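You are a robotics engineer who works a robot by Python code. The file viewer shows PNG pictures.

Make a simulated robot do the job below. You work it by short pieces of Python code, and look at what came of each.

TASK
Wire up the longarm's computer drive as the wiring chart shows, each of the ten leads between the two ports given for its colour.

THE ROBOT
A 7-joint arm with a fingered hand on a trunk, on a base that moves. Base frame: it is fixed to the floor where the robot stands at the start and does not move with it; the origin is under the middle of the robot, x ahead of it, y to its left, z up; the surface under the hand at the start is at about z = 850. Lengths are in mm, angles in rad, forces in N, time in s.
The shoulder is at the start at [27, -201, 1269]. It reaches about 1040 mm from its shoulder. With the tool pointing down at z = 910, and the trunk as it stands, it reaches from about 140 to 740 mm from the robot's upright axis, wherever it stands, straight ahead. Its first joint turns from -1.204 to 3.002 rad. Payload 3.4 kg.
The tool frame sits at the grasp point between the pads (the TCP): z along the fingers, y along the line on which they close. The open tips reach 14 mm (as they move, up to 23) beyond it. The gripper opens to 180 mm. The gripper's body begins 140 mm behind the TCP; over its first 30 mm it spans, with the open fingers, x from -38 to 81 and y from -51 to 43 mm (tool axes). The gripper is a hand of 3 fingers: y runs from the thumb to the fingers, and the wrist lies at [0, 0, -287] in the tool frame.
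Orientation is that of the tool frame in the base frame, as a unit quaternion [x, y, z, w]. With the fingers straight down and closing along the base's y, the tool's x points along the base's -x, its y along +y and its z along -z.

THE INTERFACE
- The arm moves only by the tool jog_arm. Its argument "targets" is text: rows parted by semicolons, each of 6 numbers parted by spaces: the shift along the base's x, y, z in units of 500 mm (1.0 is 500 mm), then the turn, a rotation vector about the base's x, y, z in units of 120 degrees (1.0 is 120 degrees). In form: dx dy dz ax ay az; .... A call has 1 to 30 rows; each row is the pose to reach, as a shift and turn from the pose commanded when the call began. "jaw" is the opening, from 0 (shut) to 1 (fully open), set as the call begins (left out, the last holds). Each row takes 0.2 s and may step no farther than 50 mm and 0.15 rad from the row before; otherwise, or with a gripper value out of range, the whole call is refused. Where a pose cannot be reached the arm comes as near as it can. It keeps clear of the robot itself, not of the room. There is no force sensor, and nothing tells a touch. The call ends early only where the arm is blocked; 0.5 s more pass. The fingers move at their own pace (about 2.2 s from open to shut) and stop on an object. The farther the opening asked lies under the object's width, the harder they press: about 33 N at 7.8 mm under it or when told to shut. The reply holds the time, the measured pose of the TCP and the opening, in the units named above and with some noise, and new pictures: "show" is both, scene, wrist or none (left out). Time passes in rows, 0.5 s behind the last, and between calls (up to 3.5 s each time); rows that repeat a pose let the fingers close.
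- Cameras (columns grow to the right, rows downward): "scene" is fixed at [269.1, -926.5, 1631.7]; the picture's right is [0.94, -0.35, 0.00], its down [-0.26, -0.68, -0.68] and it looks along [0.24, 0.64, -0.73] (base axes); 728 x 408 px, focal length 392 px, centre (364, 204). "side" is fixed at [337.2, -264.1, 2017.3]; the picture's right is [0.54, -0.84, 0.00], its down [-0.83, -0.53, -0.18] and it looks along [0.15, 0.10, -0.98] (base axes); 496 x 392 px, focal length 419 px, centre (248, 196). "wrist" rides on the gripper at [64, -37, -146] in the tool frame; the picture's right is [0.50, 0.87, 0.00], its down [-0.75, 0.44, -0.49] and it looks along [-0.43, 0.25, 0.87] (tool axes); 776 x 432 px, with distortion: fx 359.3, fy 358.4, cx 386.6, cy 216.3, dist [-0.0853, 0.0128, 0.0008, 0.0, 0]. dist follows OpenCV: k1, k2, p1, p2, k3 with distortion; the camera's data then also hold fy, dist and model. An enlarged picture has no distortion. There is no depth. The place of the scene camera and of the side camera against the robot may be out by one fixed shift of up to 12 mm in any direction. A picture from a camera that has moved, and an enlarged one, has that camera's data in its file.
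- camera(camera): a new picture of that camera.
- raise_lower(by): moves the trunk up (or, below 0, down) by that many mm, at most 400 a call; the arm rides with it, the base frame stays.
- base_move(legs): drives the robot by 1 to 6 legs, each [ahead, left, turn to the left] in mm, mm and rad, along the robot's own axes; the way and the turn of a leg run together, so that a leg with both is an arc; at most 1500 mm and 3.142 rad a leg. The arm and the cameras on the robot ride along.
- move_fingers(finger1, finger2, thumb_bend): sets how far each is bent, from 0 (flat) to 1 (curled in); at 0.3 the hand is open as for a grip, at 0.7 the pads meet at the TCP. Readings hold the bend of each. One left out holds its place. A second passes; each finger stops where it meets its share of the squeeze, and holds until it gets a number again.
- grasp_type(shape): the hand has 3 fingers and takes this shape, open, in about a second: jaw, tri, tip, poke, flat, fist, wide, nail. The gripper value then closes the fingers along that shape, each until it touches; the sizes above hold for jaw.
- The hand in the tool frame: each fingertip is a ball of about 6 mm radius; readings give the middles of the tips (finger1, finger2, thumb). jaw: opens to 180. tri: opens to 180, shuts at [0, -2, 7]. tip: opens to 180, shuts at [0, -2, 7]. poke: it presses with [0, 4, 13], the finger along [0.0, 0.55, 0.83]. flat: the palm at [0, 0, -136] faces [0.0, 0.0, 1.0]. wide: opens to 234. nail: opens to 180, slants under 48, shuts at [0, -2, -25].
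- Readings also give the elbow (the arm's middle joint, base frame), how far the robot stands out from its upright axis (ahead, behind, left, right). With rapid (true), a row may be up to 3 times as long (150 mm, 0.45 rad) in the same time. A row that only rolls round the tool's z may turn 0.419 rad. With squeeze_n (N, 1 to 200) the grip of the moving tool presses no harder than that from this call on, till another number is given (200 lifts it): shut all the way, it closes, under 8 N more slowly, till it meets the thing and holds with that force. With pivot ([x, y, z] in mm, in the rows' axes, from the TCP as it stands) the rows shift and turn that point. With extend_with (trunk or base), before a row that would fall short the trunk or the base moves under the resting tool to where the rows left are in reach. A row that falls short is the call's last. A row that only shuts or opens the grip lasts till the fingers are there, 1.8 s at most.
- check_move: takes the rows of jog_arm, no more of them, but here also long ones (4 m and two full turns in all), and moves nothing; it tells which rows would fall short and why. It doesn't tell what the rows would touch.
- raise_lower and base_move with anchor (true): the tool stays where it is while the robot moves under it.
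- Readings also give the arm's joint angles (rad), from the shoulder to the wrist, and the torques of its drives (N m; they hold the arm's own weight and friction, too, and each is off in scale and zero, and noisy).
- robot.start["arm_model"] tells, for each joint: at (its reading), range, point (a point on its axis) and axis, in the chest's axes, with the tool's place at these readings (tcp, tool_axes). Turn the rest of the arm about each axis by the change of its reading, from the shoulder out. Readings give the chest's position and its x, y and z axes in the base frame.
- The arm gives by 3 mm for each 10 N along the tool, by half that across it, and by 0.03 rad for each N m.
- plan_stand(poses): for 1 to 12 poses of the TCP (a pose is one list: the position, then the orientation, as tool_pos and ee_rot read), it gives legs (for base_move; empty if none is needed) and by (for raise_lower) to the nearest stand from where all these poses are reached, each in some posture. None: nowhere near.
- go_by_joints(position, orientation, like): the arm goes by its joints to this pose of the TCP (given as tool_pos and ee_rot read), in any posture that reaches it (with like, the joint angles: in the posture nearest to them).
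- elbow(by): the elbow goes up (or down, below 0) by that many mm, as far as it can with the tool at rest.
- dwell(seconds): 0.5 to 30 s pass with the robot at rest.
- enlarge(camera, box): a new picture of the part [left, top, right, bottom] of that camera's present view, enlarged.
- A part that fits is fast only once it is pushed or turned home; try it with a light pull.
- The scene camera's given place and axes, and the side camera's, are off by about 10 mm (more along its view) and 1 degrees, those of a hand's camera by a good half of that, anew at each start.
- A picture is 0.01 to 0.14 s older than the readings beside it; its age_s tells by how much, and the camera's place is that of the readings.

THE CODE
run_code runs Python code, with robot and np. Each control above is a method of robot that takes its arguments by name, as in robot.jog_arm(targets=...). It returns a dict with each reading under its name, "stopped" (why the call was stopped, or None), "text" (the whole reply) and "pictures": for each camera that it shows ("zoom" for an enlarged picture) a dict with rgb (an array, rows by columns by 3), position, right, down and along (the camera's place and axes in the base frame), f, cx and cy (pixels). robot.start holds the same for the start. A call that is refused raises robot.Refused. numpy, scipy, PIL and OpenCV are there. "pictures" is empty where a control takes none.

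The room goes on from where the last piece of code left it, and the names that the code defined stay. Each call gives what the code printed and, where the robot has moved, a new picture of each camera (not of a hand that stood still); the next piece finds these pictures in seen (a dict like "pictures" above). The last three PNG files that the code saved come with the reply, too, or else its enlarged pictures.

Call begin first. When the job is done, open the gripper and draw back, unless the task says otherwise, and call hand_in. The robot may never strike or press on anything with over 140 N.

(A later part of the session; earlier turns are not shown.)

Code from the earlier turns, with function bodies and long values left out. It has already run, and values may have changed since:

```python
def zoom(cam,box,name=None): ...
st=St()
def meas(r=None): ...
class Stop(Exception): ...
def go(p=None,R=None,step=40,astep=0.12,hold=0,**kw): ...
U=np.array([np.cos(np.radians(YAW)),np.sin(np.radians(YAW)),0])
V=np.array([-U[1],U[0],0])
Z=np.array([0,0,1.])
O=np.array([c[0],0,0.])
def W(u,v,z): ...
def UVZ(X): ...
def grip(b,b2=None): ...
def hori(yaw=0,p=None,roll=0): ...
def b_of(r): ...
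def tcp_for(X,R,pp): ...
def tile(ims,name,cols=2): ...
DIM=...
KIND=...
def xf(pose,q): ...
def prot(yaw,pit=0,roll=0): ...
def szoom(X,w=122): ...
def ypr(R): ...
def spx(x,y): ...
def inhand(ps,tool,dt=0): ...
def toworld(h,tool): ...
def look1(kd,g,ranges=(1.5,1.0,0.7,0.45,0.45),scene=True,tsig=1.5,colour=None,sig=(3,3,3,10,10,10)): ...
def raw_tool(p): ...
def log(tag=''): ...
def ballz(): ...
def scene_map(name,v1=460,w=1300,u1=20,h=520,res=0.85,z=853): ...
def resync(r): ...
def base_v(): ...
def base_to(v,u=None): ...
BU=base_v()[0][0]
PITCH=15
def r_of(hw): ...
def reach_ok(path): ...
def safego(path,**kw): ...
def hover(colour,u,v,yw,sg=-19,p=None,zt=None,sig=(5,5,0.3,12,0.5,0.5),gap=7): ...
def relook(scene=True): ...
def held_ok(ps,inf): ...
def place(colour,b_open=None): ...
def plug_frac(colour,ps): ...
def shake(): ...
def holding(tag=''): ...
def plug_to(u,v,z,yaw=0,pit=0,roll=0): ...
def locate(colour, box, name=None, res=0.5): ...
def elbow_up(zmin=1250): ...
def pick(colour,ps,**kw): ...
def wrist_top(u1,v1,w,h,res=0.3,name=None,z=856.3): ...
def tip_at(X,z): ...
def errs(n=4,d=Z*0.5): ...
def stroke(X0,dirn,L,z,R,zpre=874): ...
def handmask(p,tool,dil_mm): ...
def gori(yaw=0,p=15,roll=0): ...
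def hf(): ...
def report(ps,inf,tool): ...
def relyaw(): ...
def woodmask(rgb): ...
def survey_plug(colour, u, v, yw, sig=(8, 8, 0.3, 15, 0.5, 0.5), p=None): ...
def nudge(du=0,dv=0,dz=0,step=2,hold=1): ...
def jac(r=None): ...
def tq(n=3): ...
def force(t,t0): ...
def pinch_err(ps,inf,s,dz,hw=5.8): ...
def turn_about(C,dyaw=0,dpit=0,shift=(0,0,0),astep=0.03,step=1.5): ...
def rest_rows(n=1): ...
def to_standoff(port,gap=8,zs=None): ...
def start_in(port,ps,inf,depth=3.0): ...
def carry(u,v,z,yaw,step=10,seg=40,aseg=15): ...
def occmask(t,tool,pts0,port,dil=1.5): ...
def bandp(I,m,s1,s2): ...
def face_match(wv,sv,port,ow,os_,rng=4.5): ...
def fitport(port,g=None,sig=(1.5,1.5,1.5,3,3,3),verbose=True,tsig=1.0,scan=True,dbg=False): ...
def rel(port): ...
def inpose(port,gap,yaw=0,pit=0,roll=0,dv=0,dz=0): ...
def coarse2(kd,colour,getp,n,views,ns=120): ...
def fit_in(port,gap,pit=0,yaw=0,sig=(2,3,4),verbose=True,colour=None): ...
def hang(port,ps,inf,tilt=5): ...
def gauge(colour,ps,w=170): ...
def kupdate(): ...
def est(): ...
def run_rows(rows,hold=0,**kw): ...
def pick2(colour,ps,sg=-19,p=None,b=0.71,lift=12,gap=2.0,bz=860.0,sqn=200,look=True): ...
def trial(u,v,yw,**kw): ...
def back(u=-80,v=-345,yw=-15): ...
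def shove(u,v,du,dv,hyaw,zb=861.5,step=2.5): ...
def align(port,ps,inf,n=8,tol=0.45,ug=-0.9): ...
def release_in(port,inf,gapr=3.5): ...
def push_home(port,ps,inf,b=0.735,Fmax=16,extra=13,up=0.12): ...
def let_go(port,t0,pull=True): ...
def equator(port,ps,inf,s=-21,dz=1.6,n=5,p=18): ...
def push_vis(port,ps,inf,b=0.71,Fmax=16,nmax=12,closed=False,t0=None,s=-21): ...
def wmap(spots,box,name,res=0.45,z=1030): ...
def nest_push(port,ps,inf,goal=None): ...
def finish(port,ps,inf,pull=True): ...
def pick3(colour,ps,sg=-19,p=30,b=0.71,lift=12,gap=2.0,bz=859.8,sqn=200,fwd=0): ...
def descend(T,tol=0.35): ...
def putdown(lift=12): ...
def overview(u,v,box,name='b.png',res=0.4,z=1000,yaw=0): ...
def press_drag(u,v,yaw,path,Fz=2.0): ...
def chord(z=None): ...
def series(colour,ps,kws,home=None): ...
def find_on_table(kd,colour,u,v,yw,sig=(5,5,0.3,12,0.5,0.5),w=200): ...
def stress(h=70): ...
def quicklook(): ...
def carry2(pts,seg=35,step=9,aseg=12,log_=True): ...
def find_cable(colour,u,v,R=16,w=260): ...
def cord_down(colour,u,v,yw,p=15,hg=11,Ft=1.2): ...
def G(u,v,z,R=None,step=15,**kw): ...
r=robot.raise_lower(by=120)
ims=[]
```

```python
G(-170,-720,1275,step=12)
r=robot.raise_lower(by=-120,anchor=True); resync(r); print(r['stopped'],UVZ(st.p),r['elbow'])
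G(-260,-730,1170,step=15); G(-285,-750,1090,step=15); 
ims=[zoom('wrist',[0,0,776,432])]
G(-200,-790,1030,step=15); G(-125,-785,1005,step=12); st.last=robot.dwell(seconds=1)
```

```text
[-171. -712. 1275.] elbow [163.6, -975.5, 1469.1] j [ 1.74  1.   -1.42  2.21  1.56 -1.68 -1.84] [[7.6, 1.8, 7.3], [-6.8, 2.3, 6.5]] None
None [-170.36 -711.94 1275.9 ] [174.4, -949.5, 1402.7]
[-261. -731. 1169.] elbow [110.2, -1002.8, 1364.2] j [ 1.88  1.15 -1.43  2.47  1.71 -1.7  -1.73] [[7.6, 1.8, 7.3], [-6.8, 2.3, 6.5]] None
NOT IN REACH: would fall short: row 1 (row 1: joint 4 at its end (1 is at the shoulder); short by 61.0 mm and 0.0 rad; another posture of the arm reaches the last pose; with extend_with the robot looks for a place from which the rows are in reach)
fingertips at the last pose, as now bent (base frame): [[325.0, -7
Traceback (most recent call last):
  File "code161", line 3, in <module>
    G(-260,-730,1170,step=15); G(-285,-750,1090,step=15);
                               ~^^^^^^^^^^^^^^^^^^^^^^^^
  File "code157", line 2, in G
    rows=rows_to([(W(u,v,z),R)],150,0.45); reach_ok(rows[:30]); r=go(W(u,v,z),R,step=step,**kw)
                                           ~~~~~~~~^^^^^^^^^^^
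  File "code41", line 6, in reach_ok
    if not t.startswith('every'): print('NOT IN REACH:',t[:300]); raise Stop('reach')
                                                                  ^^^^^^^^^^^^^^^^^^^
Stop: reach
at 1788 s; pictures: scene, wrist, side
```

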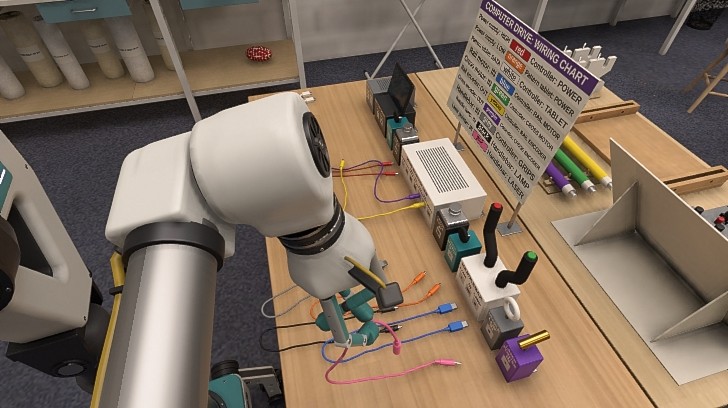

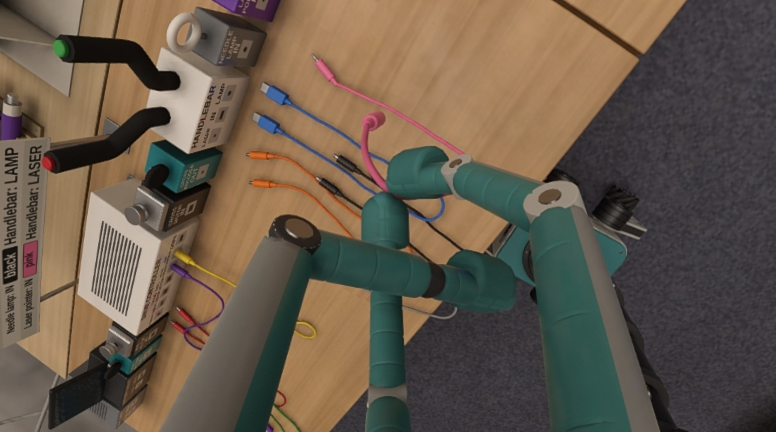

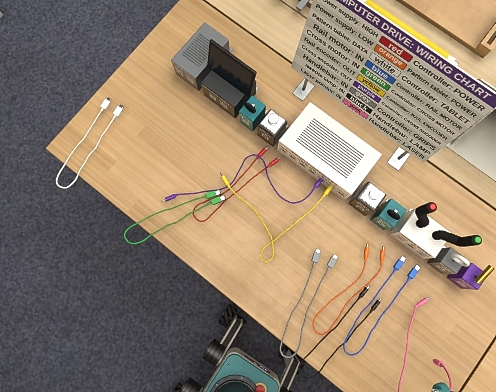

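```python
def base_anchor(v,u=None):
    x,y,h=st.last['robot x, y, heading']; cur=UVZ(np.array([x,y,0.]))
    d=V*(v-cur[1])+U*((BU if u is None else u)-cur[0]); a=d[0]*np.cos(h)+d[1]*np.sin(h); l=-d[0]*np.sin(h)+d[1]*np.cos(h)
    r=robot.base_move(legs=[[float(a),float(l),float(-0.003-h)]],anchor=True); resync(r); st.kb=None; print('base',r['stopped'],base_v(),'tool',UVZ(st.p).round(0),r['elbow']); return r
base_anchor(-370,-730)
G(-270,-760,1090,step=15); G(-200,-795,1030,step=15); G(-125,-785,1005,step=12); st.last=robot.dwell(seconds=1)
```

```text
base None (array([-727.33, -372.36]), -0.004) tool [-262. -732. 1168.] [-7.2, -883.4, 1323.3]
[-269. -761. 1091.] elbow [-56.2, -884.8, 1309.7] j [ 1.66  1.64 -1.46  2.4   1.5  -1.53 -2.29] [[7.6, 1.8, 7.3], [-6.8, 2.3, 6.5]] None
[-200. -796. 1029.] elbow [-12.7, -885.3, 1303.2] j [ 1.54  1.54 -1.54  2.17  1.38 -1.37 -2.4 ] [[7.6, 1.8, 7.3], [-6.8, 2.3, 6.5]] None
[-126. -786. 1005.] elbow [54.8, -868.9, 1300.7] j [ 1.51  1.35 -1.57  1.95  1.35 -1.31 -2.43] [[7.6, 1.8, 7.3], [-6.8, 2.3, 6.5]] None
at 1801 s; pictures: scene, wrist, side
```

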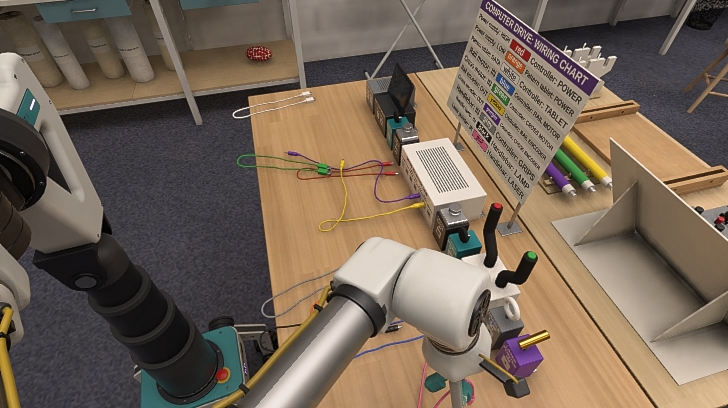

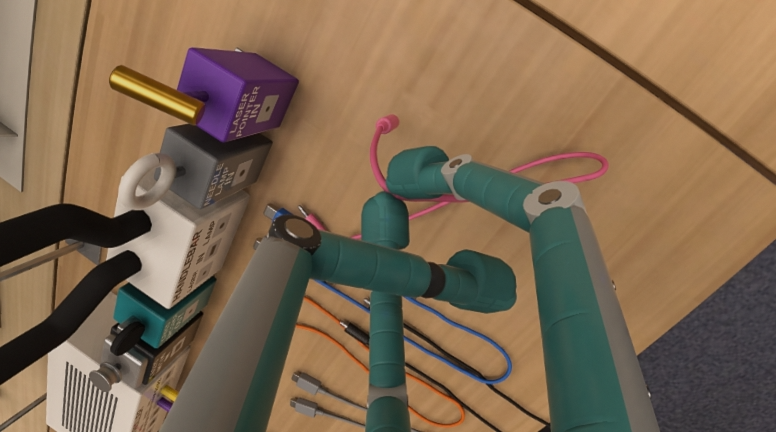

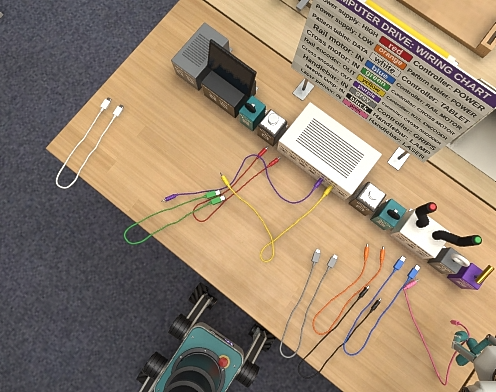

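```python
G(-160,-790,955,step=12); G(-215,-795,895,step=12); G(-235,-797,874,step=8)
grip(b_of(22)); st.last=robot.dwell(seconds=0.5); go(st.p+Z*40,step=15)
overview(-150,-730,(20,-400,-540,-920))
```

```text
[-159. -790.  954.] elbow [26.1, -873.7, 1292.2] j [ 1.41  1.42 -1.62  2.03  1.26 -1.2  -2.38] [[7.6, 1.8, 7.3], [-6.8, 2.3, 6.5]] None
[-215. -794.  894.] elbow [-8.0, -885.8, 1286.1] j [ 1.28  1.52 -1.69  2.13  1.11 -1.05 -2.3 ] [[7.6, 1.8, 7.3], [-6.8, 2.3, 6.5]] None
[-234. -797.  874.] elbow [-22.6, -882.5, 1287.9] j [ 1.23  1.54 -1.71  2.16  1.05 -1.   -2.27] [[7.6, 1.8, 7.3], [-6.8, 2.3, 6.5]] None
at 1814 s; pictures: scene, wrist, side, b.png
```

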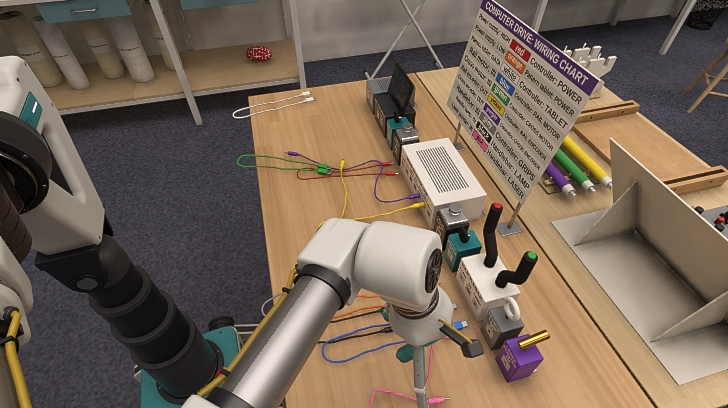

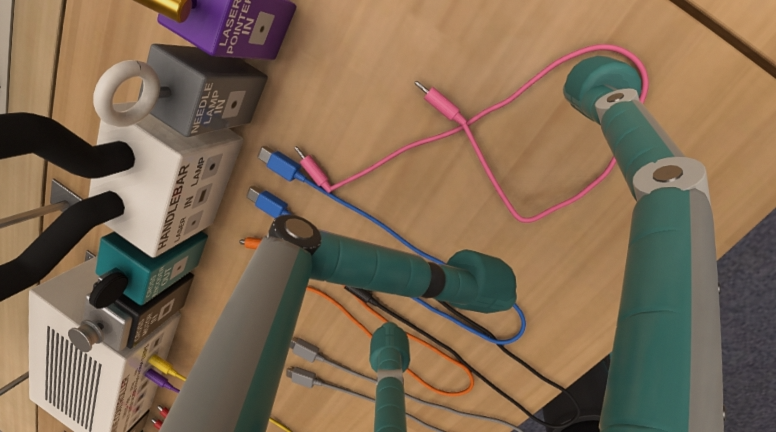

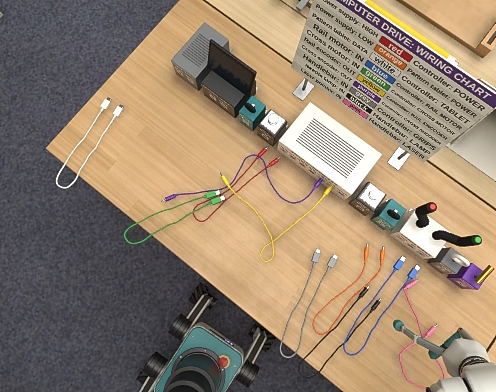

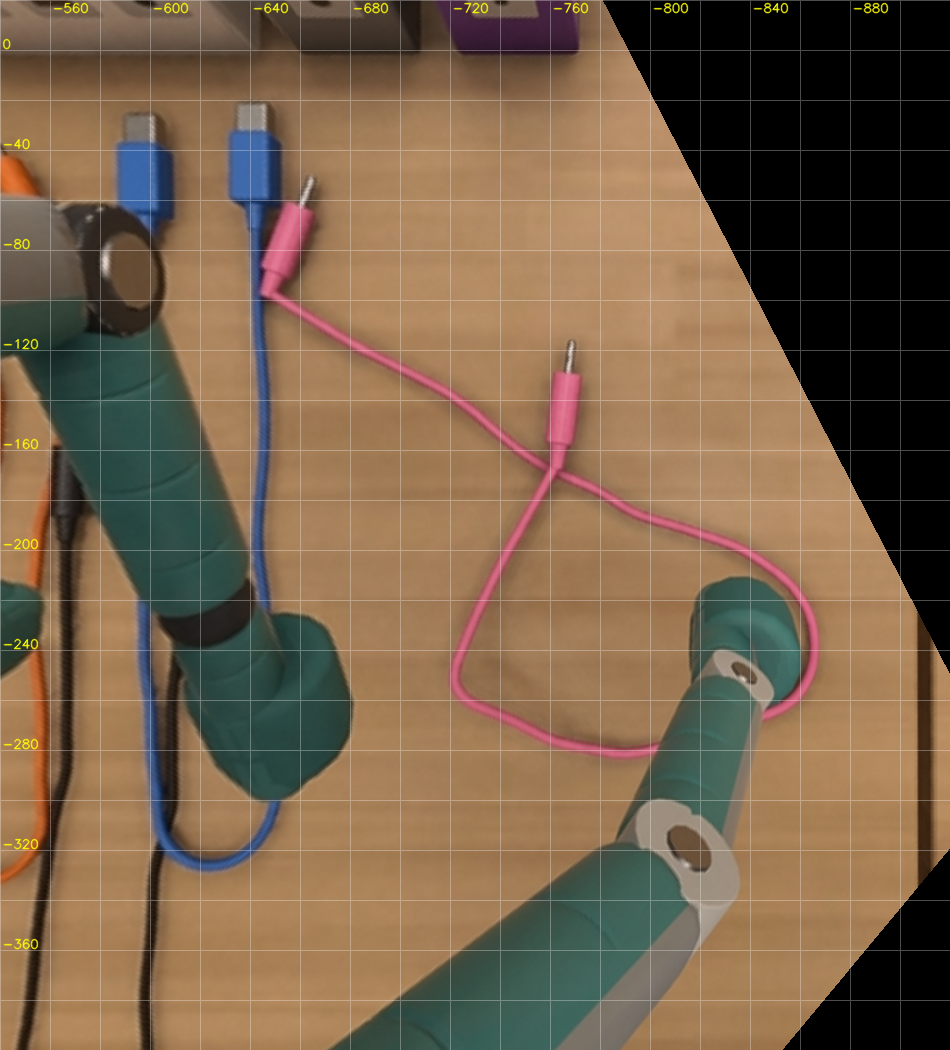

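```python
def cord_pick(colour,u,v,yw,p=15,Ft=1.2,lift=14,tries=2):
    for k in range(tries):
        c,y2,im,t0=cord_down(colour,u,v,yw,p=p,Ft=Ft+0.8*k); z1=zoom('wrist',[310,140,480,235])
        grip(0.71); f0=st.last['fingertips'][:2]; go(st.p+Z*lift,step=20,hold=1); f=st.last['fingertips'][:2]; z2=zoom('wrist',[310,140,480,235])
        print('cord closed',f0,'lifted',f); st.dbg=[im,z1,z2]
        if f[0][0]-f[1][0]>12.6: return True
        u,v,yw=c[0],c[1],y2
    return False
base_to(-470,u=-730); st.kb=None
ok=cord_pick('pink',-121,-688,52); print(ok,st.last['joint angles'])
tile(st.dbg,'a.png',2)
```

```text
base None [-88.4, -392.7, -0.002] (array([-730.2 , -467.52]), -0.002) tool [-153.66 -818.91 1002.4 ]
NOT IN REACH: would fall short: row 4, 5 (row 4: joint 7 at its end (1 is at the shoulder); short by 15.0 mm and 0.105 rad; another posture of the arm reaches the last pose; with extend_with the robot looks for a place from which the rows are in reach)
fingertips at the last pose, as now bent (base frame): [[509.
Traceback (most recent call last):
  File "code164", line 3, in cord_pick
    c,y2,im,t0=cord_down(colour,u,v,yw,p=p,Ft=Ft+0.8*k); z1=zoom('wrist',[310,140,480,235])
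               ~~~~~~~~~^^^^^^^^^^^^^^^^^^^^^^^^^^^^^^^
  File "code154", line 17, in cord_down
    safego([(st.p*[1,1,0]+Z*zt,st.R),(t*[1,1,0]+Z*zt,R),(t,R)]); go(st.p+tp(u,v,877,R)-est(),step=4,hold=1)
    ~~~~~~^^^^^^^^^^^^^^^^^^^^^^^^^^^^^^^^^^^^^^^^^^^^^^^^^^^^^
  File "code41", line 8, in safego
    rows=rows_to(path,150,0.45); reach_ok(rows[:30]); r=gopath(path,**kw)
                                 ~~~~~~~~^^^^^^^^^^^
  File "code41", line 6, in reach_ok
    if not t.startswith('every'): print('NOT IN REACH:',t[:300]); raise Stop('reach')
                                                                  ^^^^^^^^^^^^^^^^^^^
Stop: reach
at 1818 s; pictures: scene, wrist, side
```

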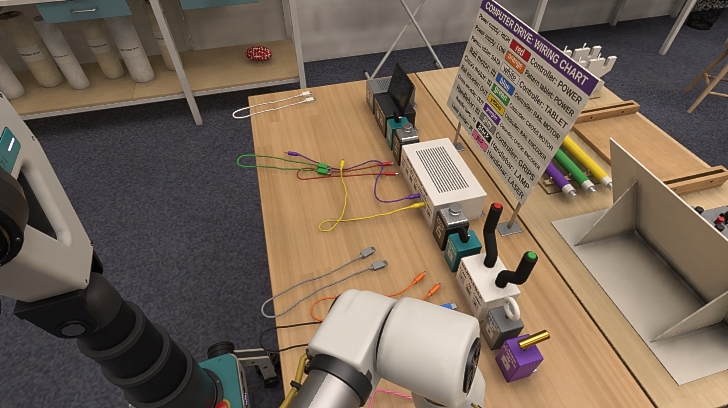

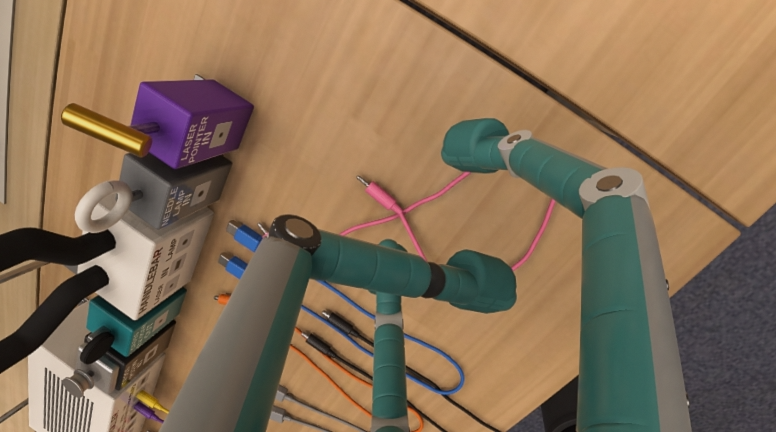

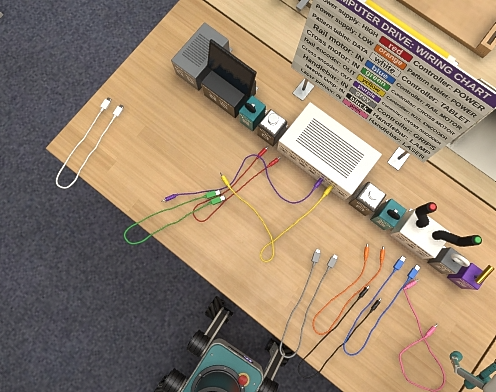

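```python
G(-180,-720,990,hori(-60,15),step=30)
ok=cord_pick('pink',-121,-688,-121); print(ok,st.last['joint angles'])
tile(st.dbg,'a.png',2)
```

```text
[-180. -732.  985.] elbow [153.9, -907.8, 1255.1] j [ 1.37  1.02 -1.46  2.14  1.23 -1.74 -0.9 ] [[26.8, 14.2, 6.7], [-26.4, 15.6, 7.3]] None
cable at [-120.1 -688.5] yaw 61 width 3.8
down: ball z 858.9 [-0.9 -0.2 -2.2] err [0.3 0.2]
cord closed [[5.6, 1.5, 7.7], [-4.8, 2.3, 6.4]] lifted [[5.8, 2.1, 6.8], [-4.8, 2.3, 6.4]]
cable at [-119.2 -688.5] yaw 61 width 3.8
down: ball z 858.4 [-0.1 -0.2 -2.5] err [0.8 0.3]
cord closed [[5.2, 1.8, 7.7], [-6.2, 1.2, 7.6]] lifted [[5.2, 1.8, 7.7], [-6.2, 1.2, 7.6]]
False [1.335, 0.689, -1.583, 1.566, 1.351, -1.67, -0.079]
at 1854 s; pictures: scene, wrist, side, a.png
```

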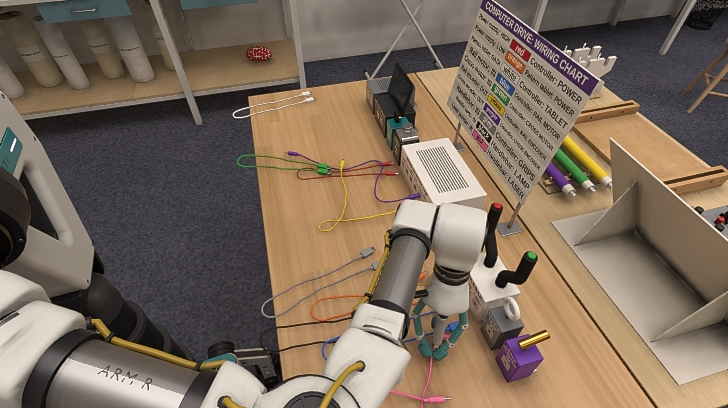

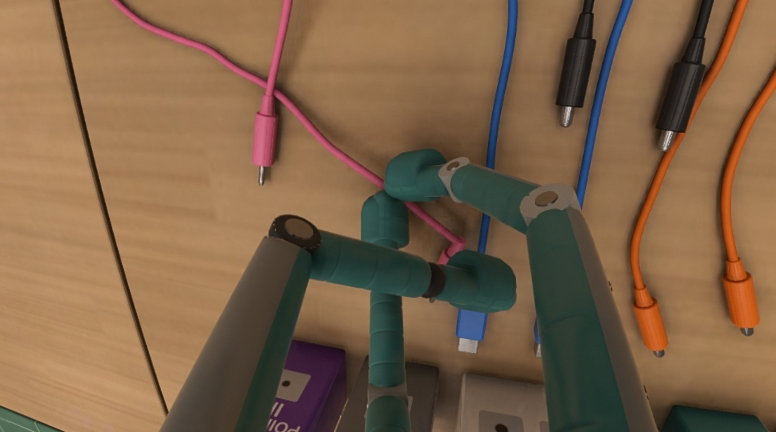

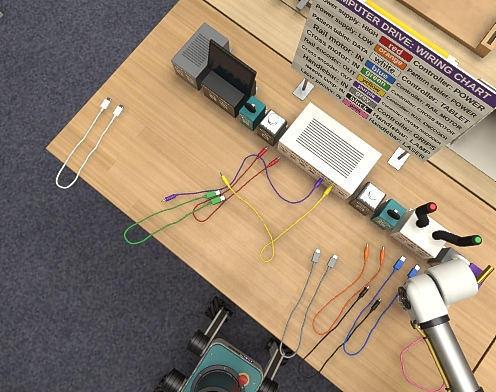

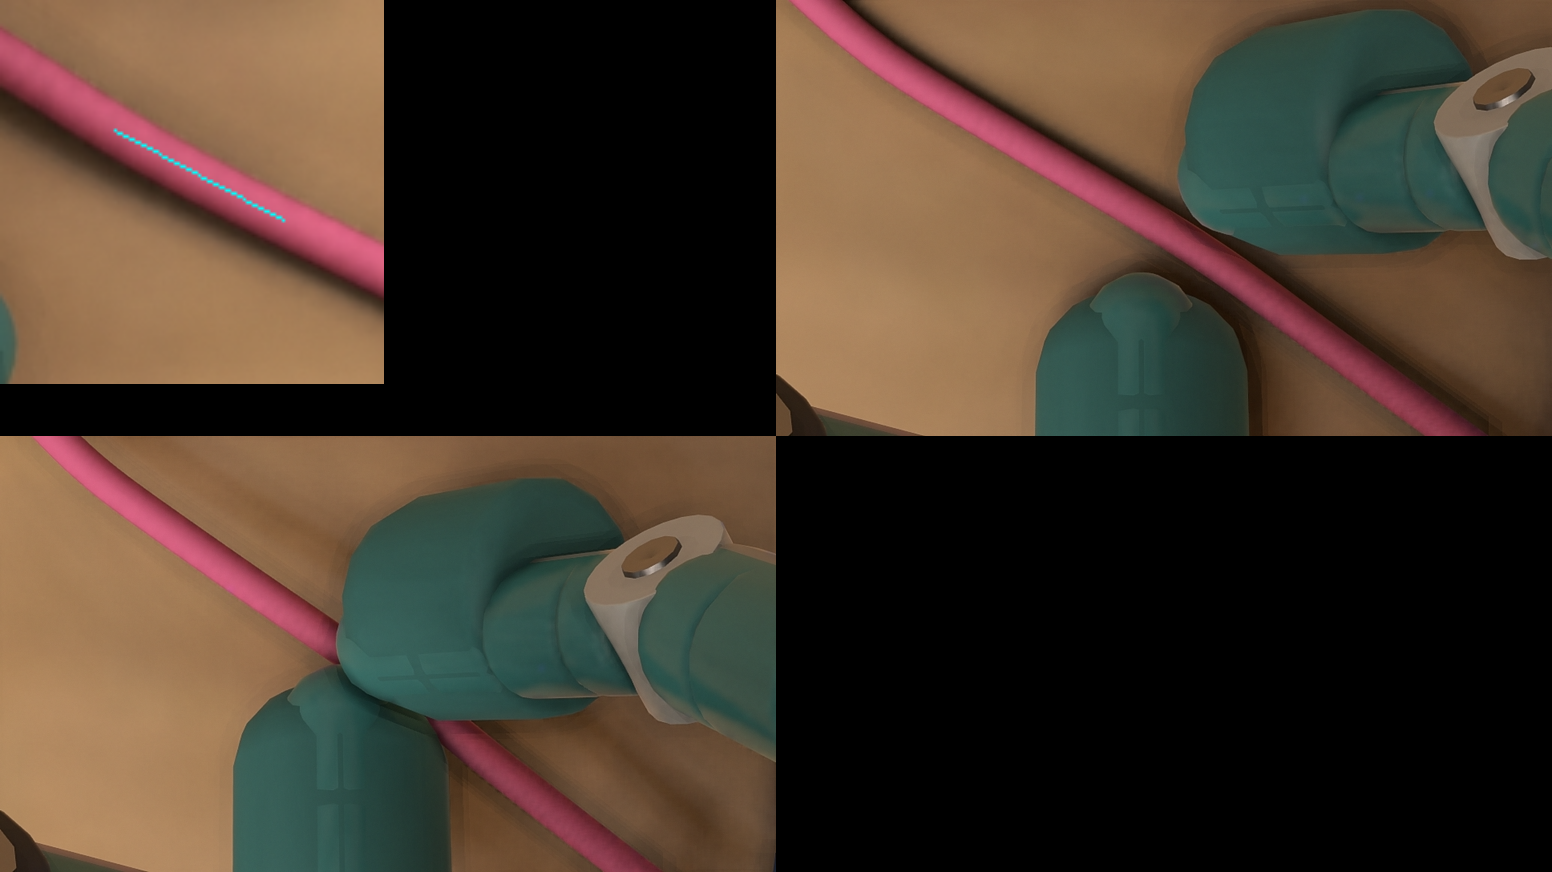

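```python
G(-150,-705,895,hori(-140,15),step=8); a=zoom('wrist',[200,60,600,380])
G(-200,-705,885,hori(-165,15),step=8); b=zoom('wrist',[200,60,600,380])
tile([a,b],'a.png',2)
```

```text
[-150. -711.  895.] elbow [220.9, -843.2, 1228.8] j [ 1.33  0.78 -1.53  1.62  1.44 -1.7   0.25] [[5.8, 2.4, 6.9], [-5.6, 1.5, 7.7]] None
[-202. -711.  885.] elbow [187.7, -872.8, 1225.4] j [ 1.28  0.89 -1.49  1.76  1.52 -1.66  0.7 ] [[5.8, 2.4, 6.9], [-5.6, 1.5, 7.7]] None
at 1859 s; pictures: scene, wrist, side, a.png
```

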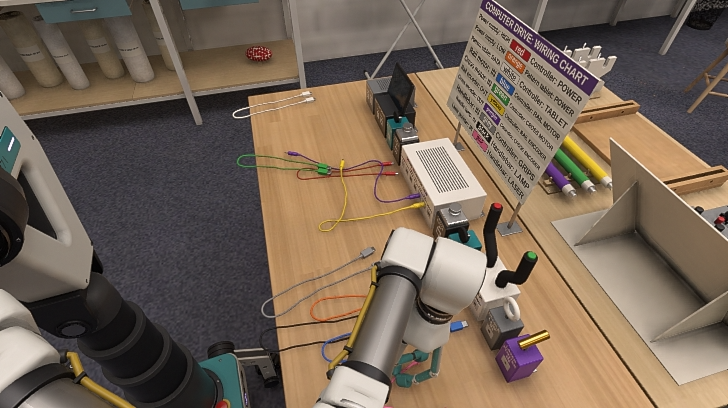

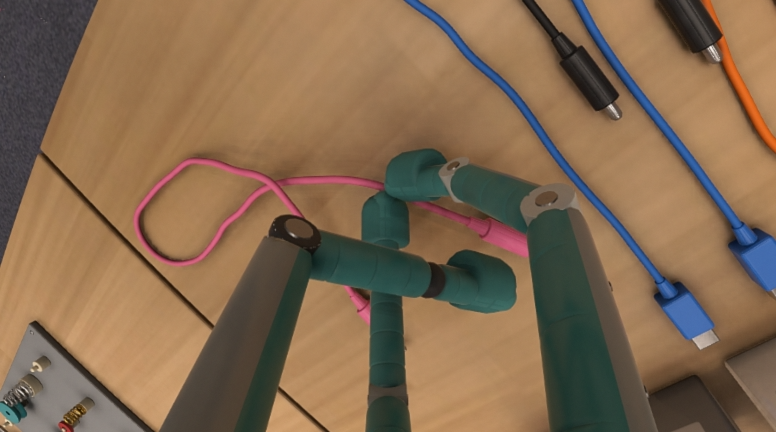

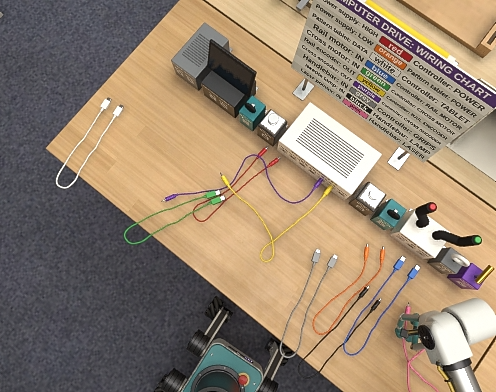

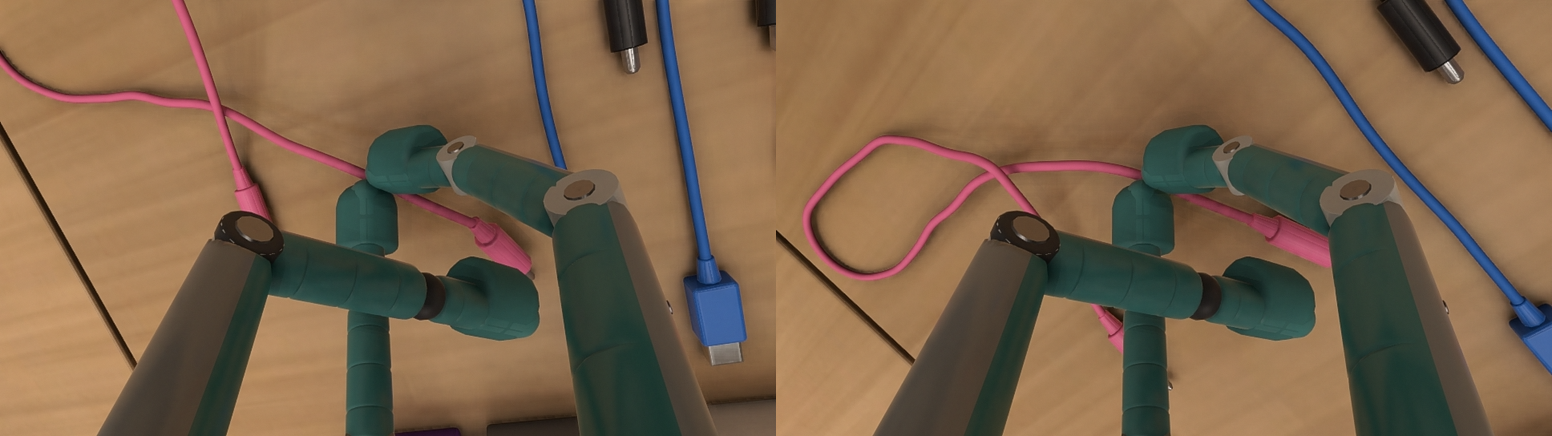

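```python
G(-205,-700,872,step=6)
def cord_drop():
    grip(0.68); grip(b_of(22)); go(st.p+Z*40,step=15)
cord_drop()
G(-190,-720,980,hori(-90,15),step=30); G(-170,-740,990,hori(-20,15),step=30)
base_to(-380,u=-700); st.kb=None; elbow_up(1280)
overview(-150,-750,(20,-400,-560,-920))
```

```text
[-204. -706.  872.] elbow [185.3, -872.4, 1220.6] j [ 1.26  0.88 -1.5   1.76  1.5  -1.64  0.71] [[5.8, 2.4, 6.9], [-5.6, 1.5, 7.7]] None
[-190. -725.  980.] elbow [175.4, -889.0, 1270.8] j [ 1.45  0.96 -1.54  2.05  1.36 -1.78 -0.39] [[19.6, 10.8, 6.4], [-19.2, 11.0, 8.6]] None
[-171. -746.  988.] elbow [101.6, -939.3, 1280.7] j [ 1.44  1.18 -1.57  2.21  1.18 -1.48 -1.65] [[19.6, 10.8, 6.4], [-19.2, 11.0, 8.6]] None
base None [-45.8, -313.0, -0.007] (array([-695.72, -383.98]), -0.007) tool [-134.59 -660.53  988.5 ]
at 1880 s; pictures: scene, wrist, side, b.png
```

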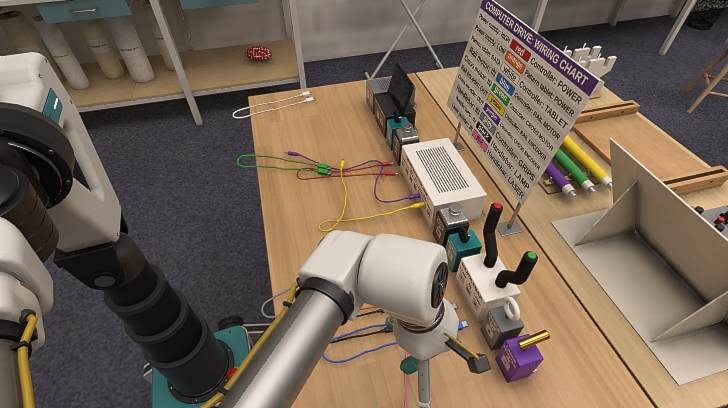

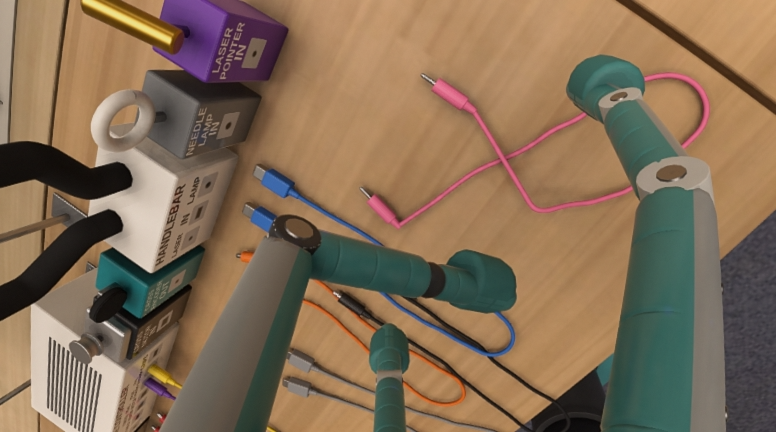

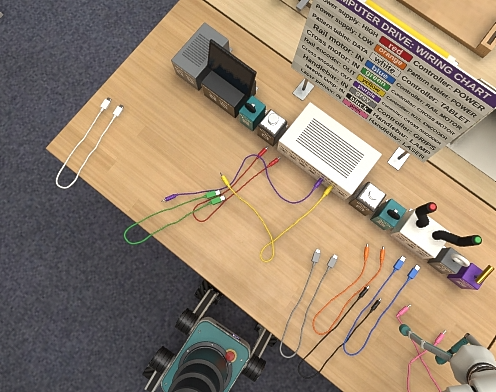

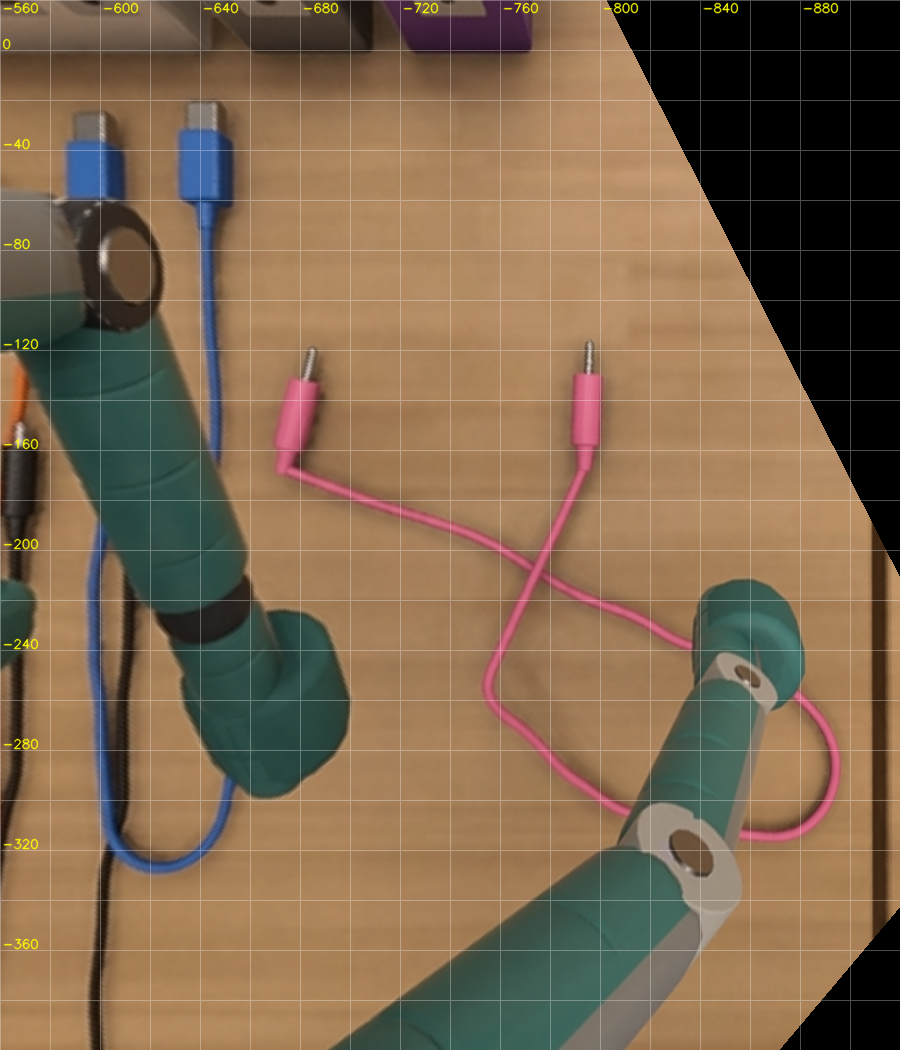

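```python
def pick4(colour,ps,sg=-34.0,hg=8.7,p=15,b=0.71,lift=12,bz=859.4,hg0=12.5):
    kd=KIND[colour];d=DIM[kd];pp=np.array([0,hg*0.577,7.1]);yw=ypr(ps[1])[0];R=hori(yw,p)
    X=xf(ps,[sg,0,0]);X[2]=bz
    grip(b_of(22))
    go(tcp_for(X+Z*20,R,pp),R,step=15); e=(est()-st.p)*[1,1,0]
    for h in (15,11): go(tcp_for(X+Z*h,R,pp)-e,step=3)
    ps,im0=find_on_table(kd,colour,*UVZ(ps[0])[:2],yw,(1.5,1.5,.3,4,.5,.5)); ps=(ps[0]+(est()-meas()[0])*[1,1,0],ps[1])
    X=xf(ps,[sg,0,0]);X[2]=bz; yw=ypr(ps[1])[0]; R=hori(yw,p); T=tcp_for(X,R,pp)
    go(st.p+(T+Z*9-est()),R,step=5); grip(b_of(hg0/0.866))
    for h in (6.5,4,2.2):
        e=T+Z*h-est(); go(st.p+e*[.7,.7,1],step=2)
    descend(T)
    e=UVZ(est()-T+O); st.dbg=[zoom('wrist',[300,135,480,236])]; z0=est()[2]
    grip(b); f0=st.last['fingertips'][:2]; z1=est()[2]
    go(st.p+Z*lift,step=20); f2=st.last['fingertips'][:2]
    print('err',e.round(1),'rise %.1f'%(z1-z0),'closed',f0,'lifted',f2)
    st.colour=colour; st.dbg.append(zoom('wrist',[300,135,480,236])); st.pk=ps
    g=(meas()[0]+meas()[1].apply(np.mean(f2,0))-Z*4+prot(yw).apply([-sg,0,0]),prot(yw))
    ps,inf,im=look1(kd,g,colour=colour,tsig=1.0); fr=plug_frac(colour,ps)
    st.H=inhand(ps,meas(),inf['dt']); st.frac=fr; print('frac %.2f relyaw %.1f'%(fr,relyaw()))
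    return ps,[im0,im]
ps,top=survey_plug('pink',-130,-795,-1,p=15)
ps2,ims=pick4('pink',ps)
tile(ims+st.dbg,'a.png',2)
```

```text
pink at [-130.9 -795.   856.3] yaw -2.5 inl 0.89 score 334
  blocked area left/right mm2 [0.0, 0.0]
pink at [-130.2 -794.   856.2] yaw -2.2 inl 0.78 score 331
err [-1.  -0.3  0.3] rise 0.0 closed [[5.1, 1.2, 5.3], [-5.3, 0.9, 7.6]] lifted [[5.1, 1.2, 5.3], [-5.3, 0.9, 7.6]]
plug [-129.2 -796.   869.1] ypr [-3.1 -7.6  0. ] inl 0.84 balls [-34.   -3.6   2.1] [-32.9   6.8   0.1]
frac 0.91 relyaw -0.8
at 1894 s; pictures: scene, wrist, side, a.png
```

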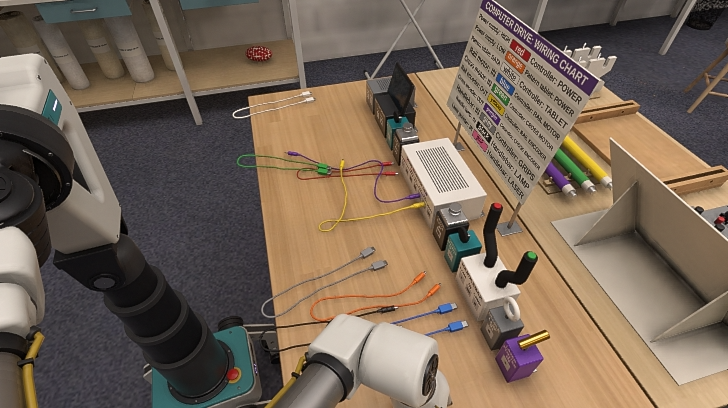

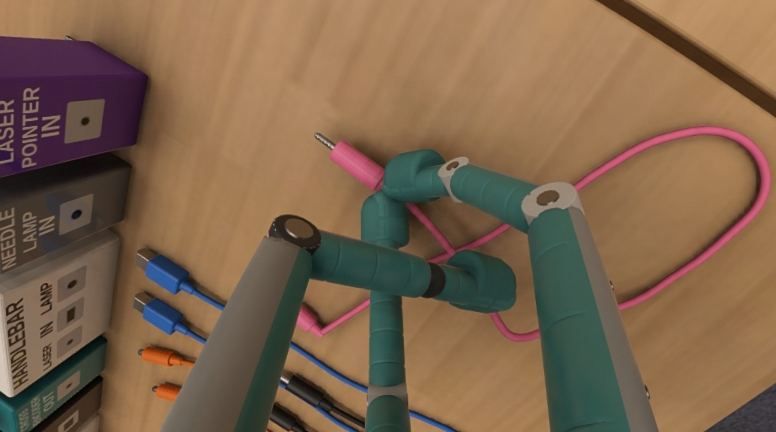

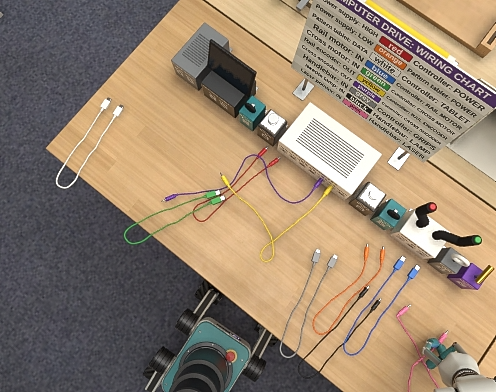

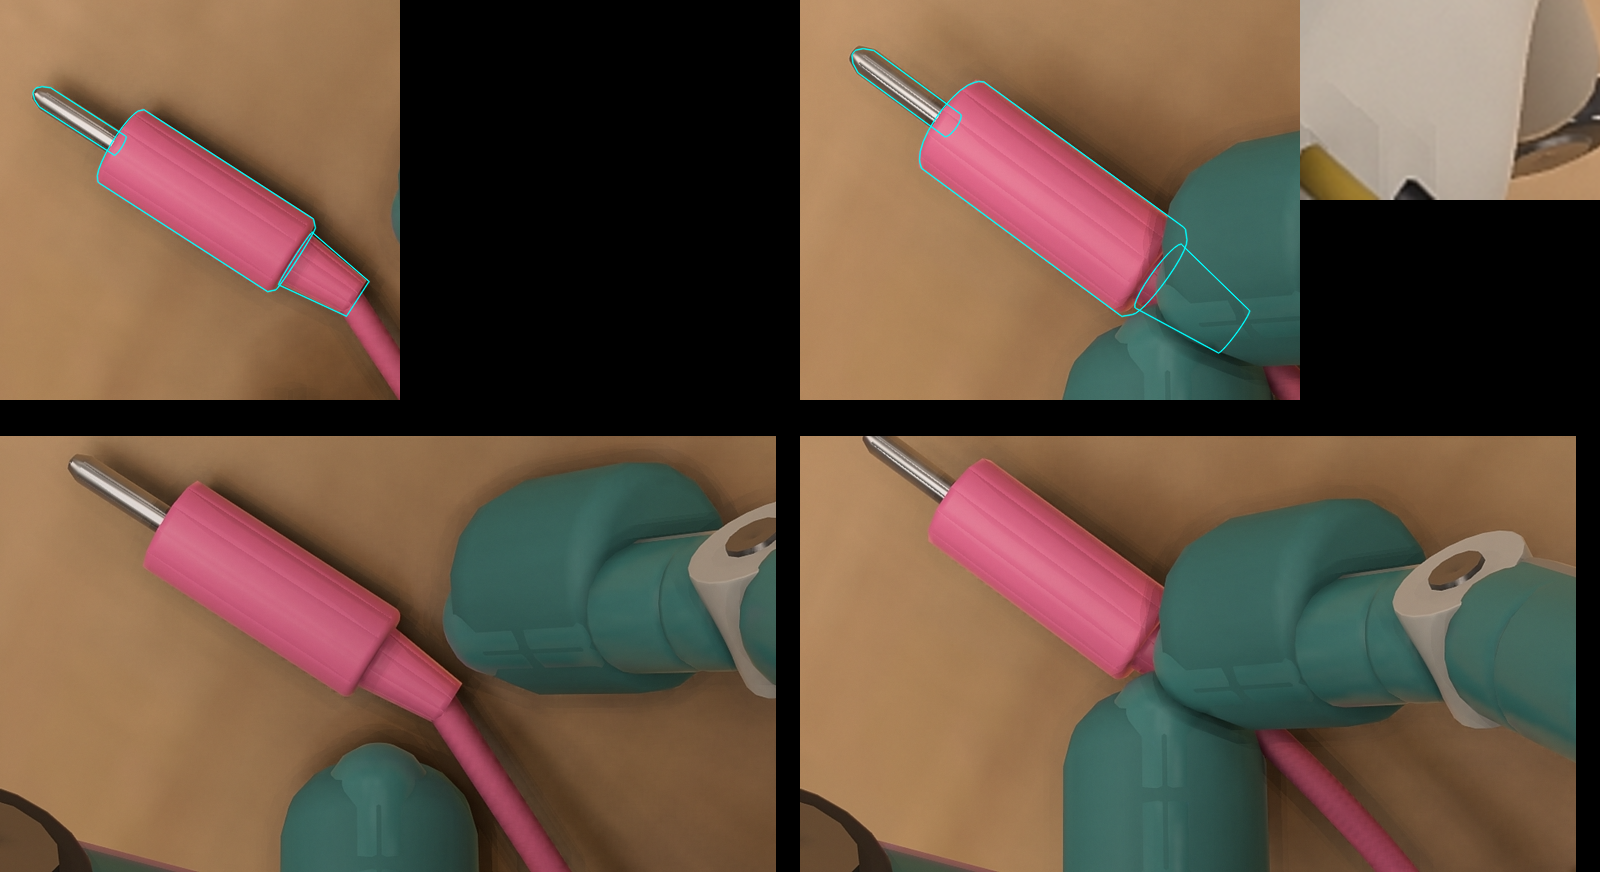

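```python
go(st.p+Z*22,step=8); go(st.p+U*70+V*45,step=9,hold=2)
g=toworld(st.H,meas()); print(UVZ(g[0]))
ps,inf,im=look1('jack',g,colour='pink',tsig=1.0,sig=(3,3,5,10,20,10))
tile([im],'a.png',1)
```

```text
[ -56.73 -752.33  890.82]
plug [ -56.4 -751.3  889.8] ypr [-3.6 -6.4  0. ] inl 0.84 balls [-34.3  -4.4   3.9] [-33.4   6.    1.9]
at 1899 s; pictures: scene, wrist, side, a.png
```

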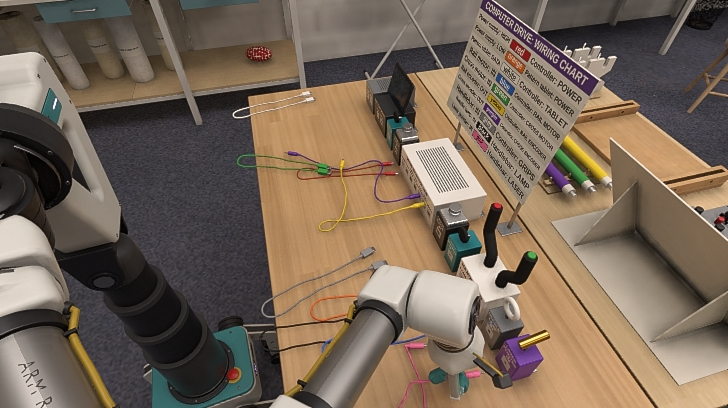

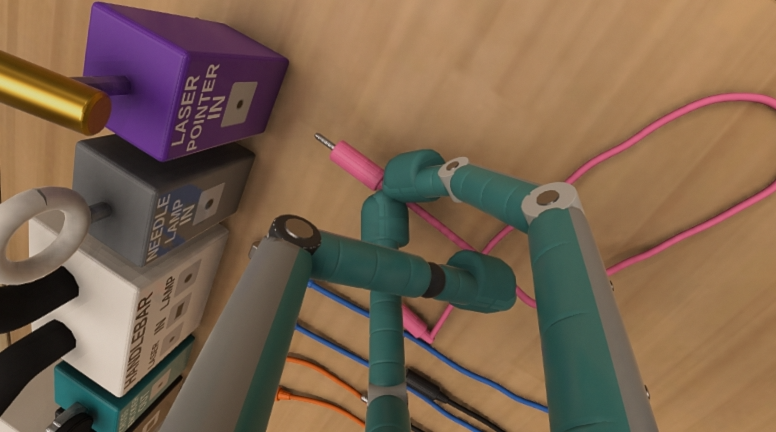

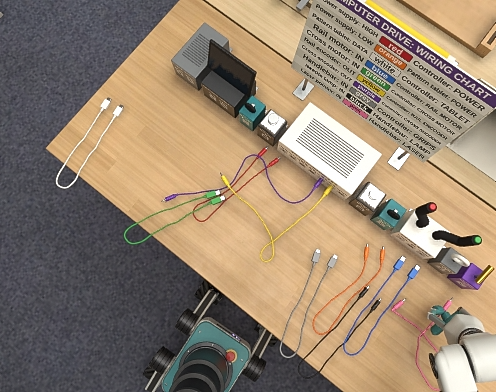

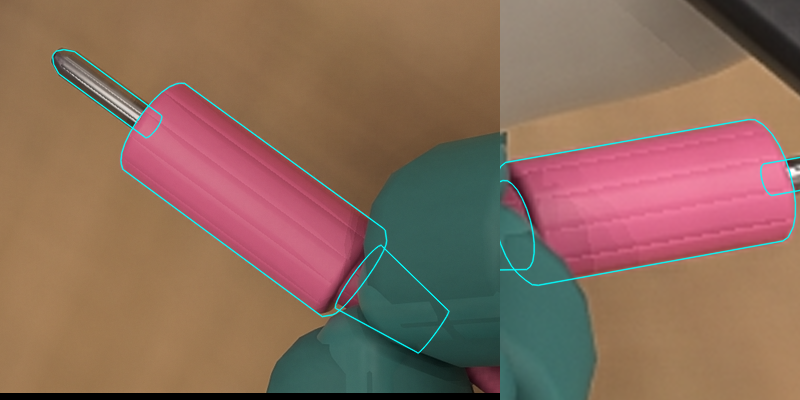

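```python
st.mingap=0
def holding(tag=''):
    ps=toworld(st.H,meas()); fr=plug_frac(st.colour,ps); f=st.last['fingertips']; gap=f[0][0]-f[1][0]
    if fr<0.7 or gap<st.mingap: print('GRIP?',tag,fr,f[:2]); raise Stop('grip')
st.H=inhand(ps,meas(),inf['dt']); print(PITCH)
ps,inf,im=to_standoff('laser',gap=9)
ps,inf,ims=align('laser',ps,inf)
tile([im]+ims[-1:],'a.png',1)
```

```text
15
tip [-7.  -0.6 -0.2] root [-20.7  -0.6  -0.1] ypr [ 0.1 -0.1 -0.1] inl 0.75 ncc 0.79 dt [0.6 1.2 0.4] [0.  0.2] balls [-34.4  -4.3   3.8] [-33.5   6.2   1.8]
tip [-3.7  0.1 -0.5] root [-17.4   0.1  -0.5] ypr [ 0.1  0.  -0.1] inl 0.75 ncc 0.75 dt [ 1.3  0.2 -0.4] [-0.   0.2] balls [-34.6  -4.4   4.2] [-33.6   6.    2.2]
tip [-1.6  1.  -0.2] root [-15.3   1.1  -0.4] ypr [-0.3  0.8 -0.1] inl 0.76 ncc 0.70 dt [ 0.6 -0.6 -1.1] [-0.   0.2] balls [-34.7  -4.8   5. ] [-33.8   5.7   3. ]
tip [-1.8  0.2  0.7] root [-15.5   0.3   0.5] ypr [-0.3  0.9 -0.1] inl 0.76 ncc 0.70 dt [ 1.6 -0.6 -0.9] [-0.   0.2] balls [-34.8  -5.    5.5] [-34.    5.5   3.5]
tip [-1.1 -0.4  0.6] root [-14.8  -0.2   0.2] ypr [-0.6  1.7 -0.1] inl 0.74 ncc 0.71 dt [ 0.7 -0.4 -0.2] [-0.   0.2] balls [-34.9  -5.2   6. ] [-34.1   5.3   4. ]
tip [-0.9 -0.7  0.8] root [-14.6  -0.5   0.4] ypr [-0.7  1.9 -0.1] inl 0.75 ncc 0.71 dt [-0.   0.4 -0.6] [-0.   0.2] balls [-34.9  -5.3   6.4] [-34.2   5.1   4.4]
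tip [-0.3 -0.2 -0.7] root [-14.   -0.1  -1.2] ypr [-0.4  2.  -0.2] inl 0.73 ncc 0.71 dt [ 1.  -0.2  0.3] [-0.   0.2] balls [-35.1  -5.3   6.4] [-34.3   5.1   4.4]
tip [-0.7  0.2 -1. ] root [-14.4   0.3  -1.4] ypr [-0.6  1.6 -0.2] inl 0.73 ncc 0.72 dt [ 1.1 -0.1  0.1] [0.  0.2] balls [-35.   -5.3   6.3] [-34.3   5.1   4.3]
tip [-0.2  0.5 -1.2] root [-13.9   0.7  -1.6] ypr [-0.7  1.6 -0.2] inl 0.74 ncc 0.70 dt [ 0.7 -1.  -0.5] [-0.   0.2] balls [-35.   -5.4   6.6] [-34.3   5.1   4.5]
at 1906 s; pictures: scene, wrist, side, a.png
```

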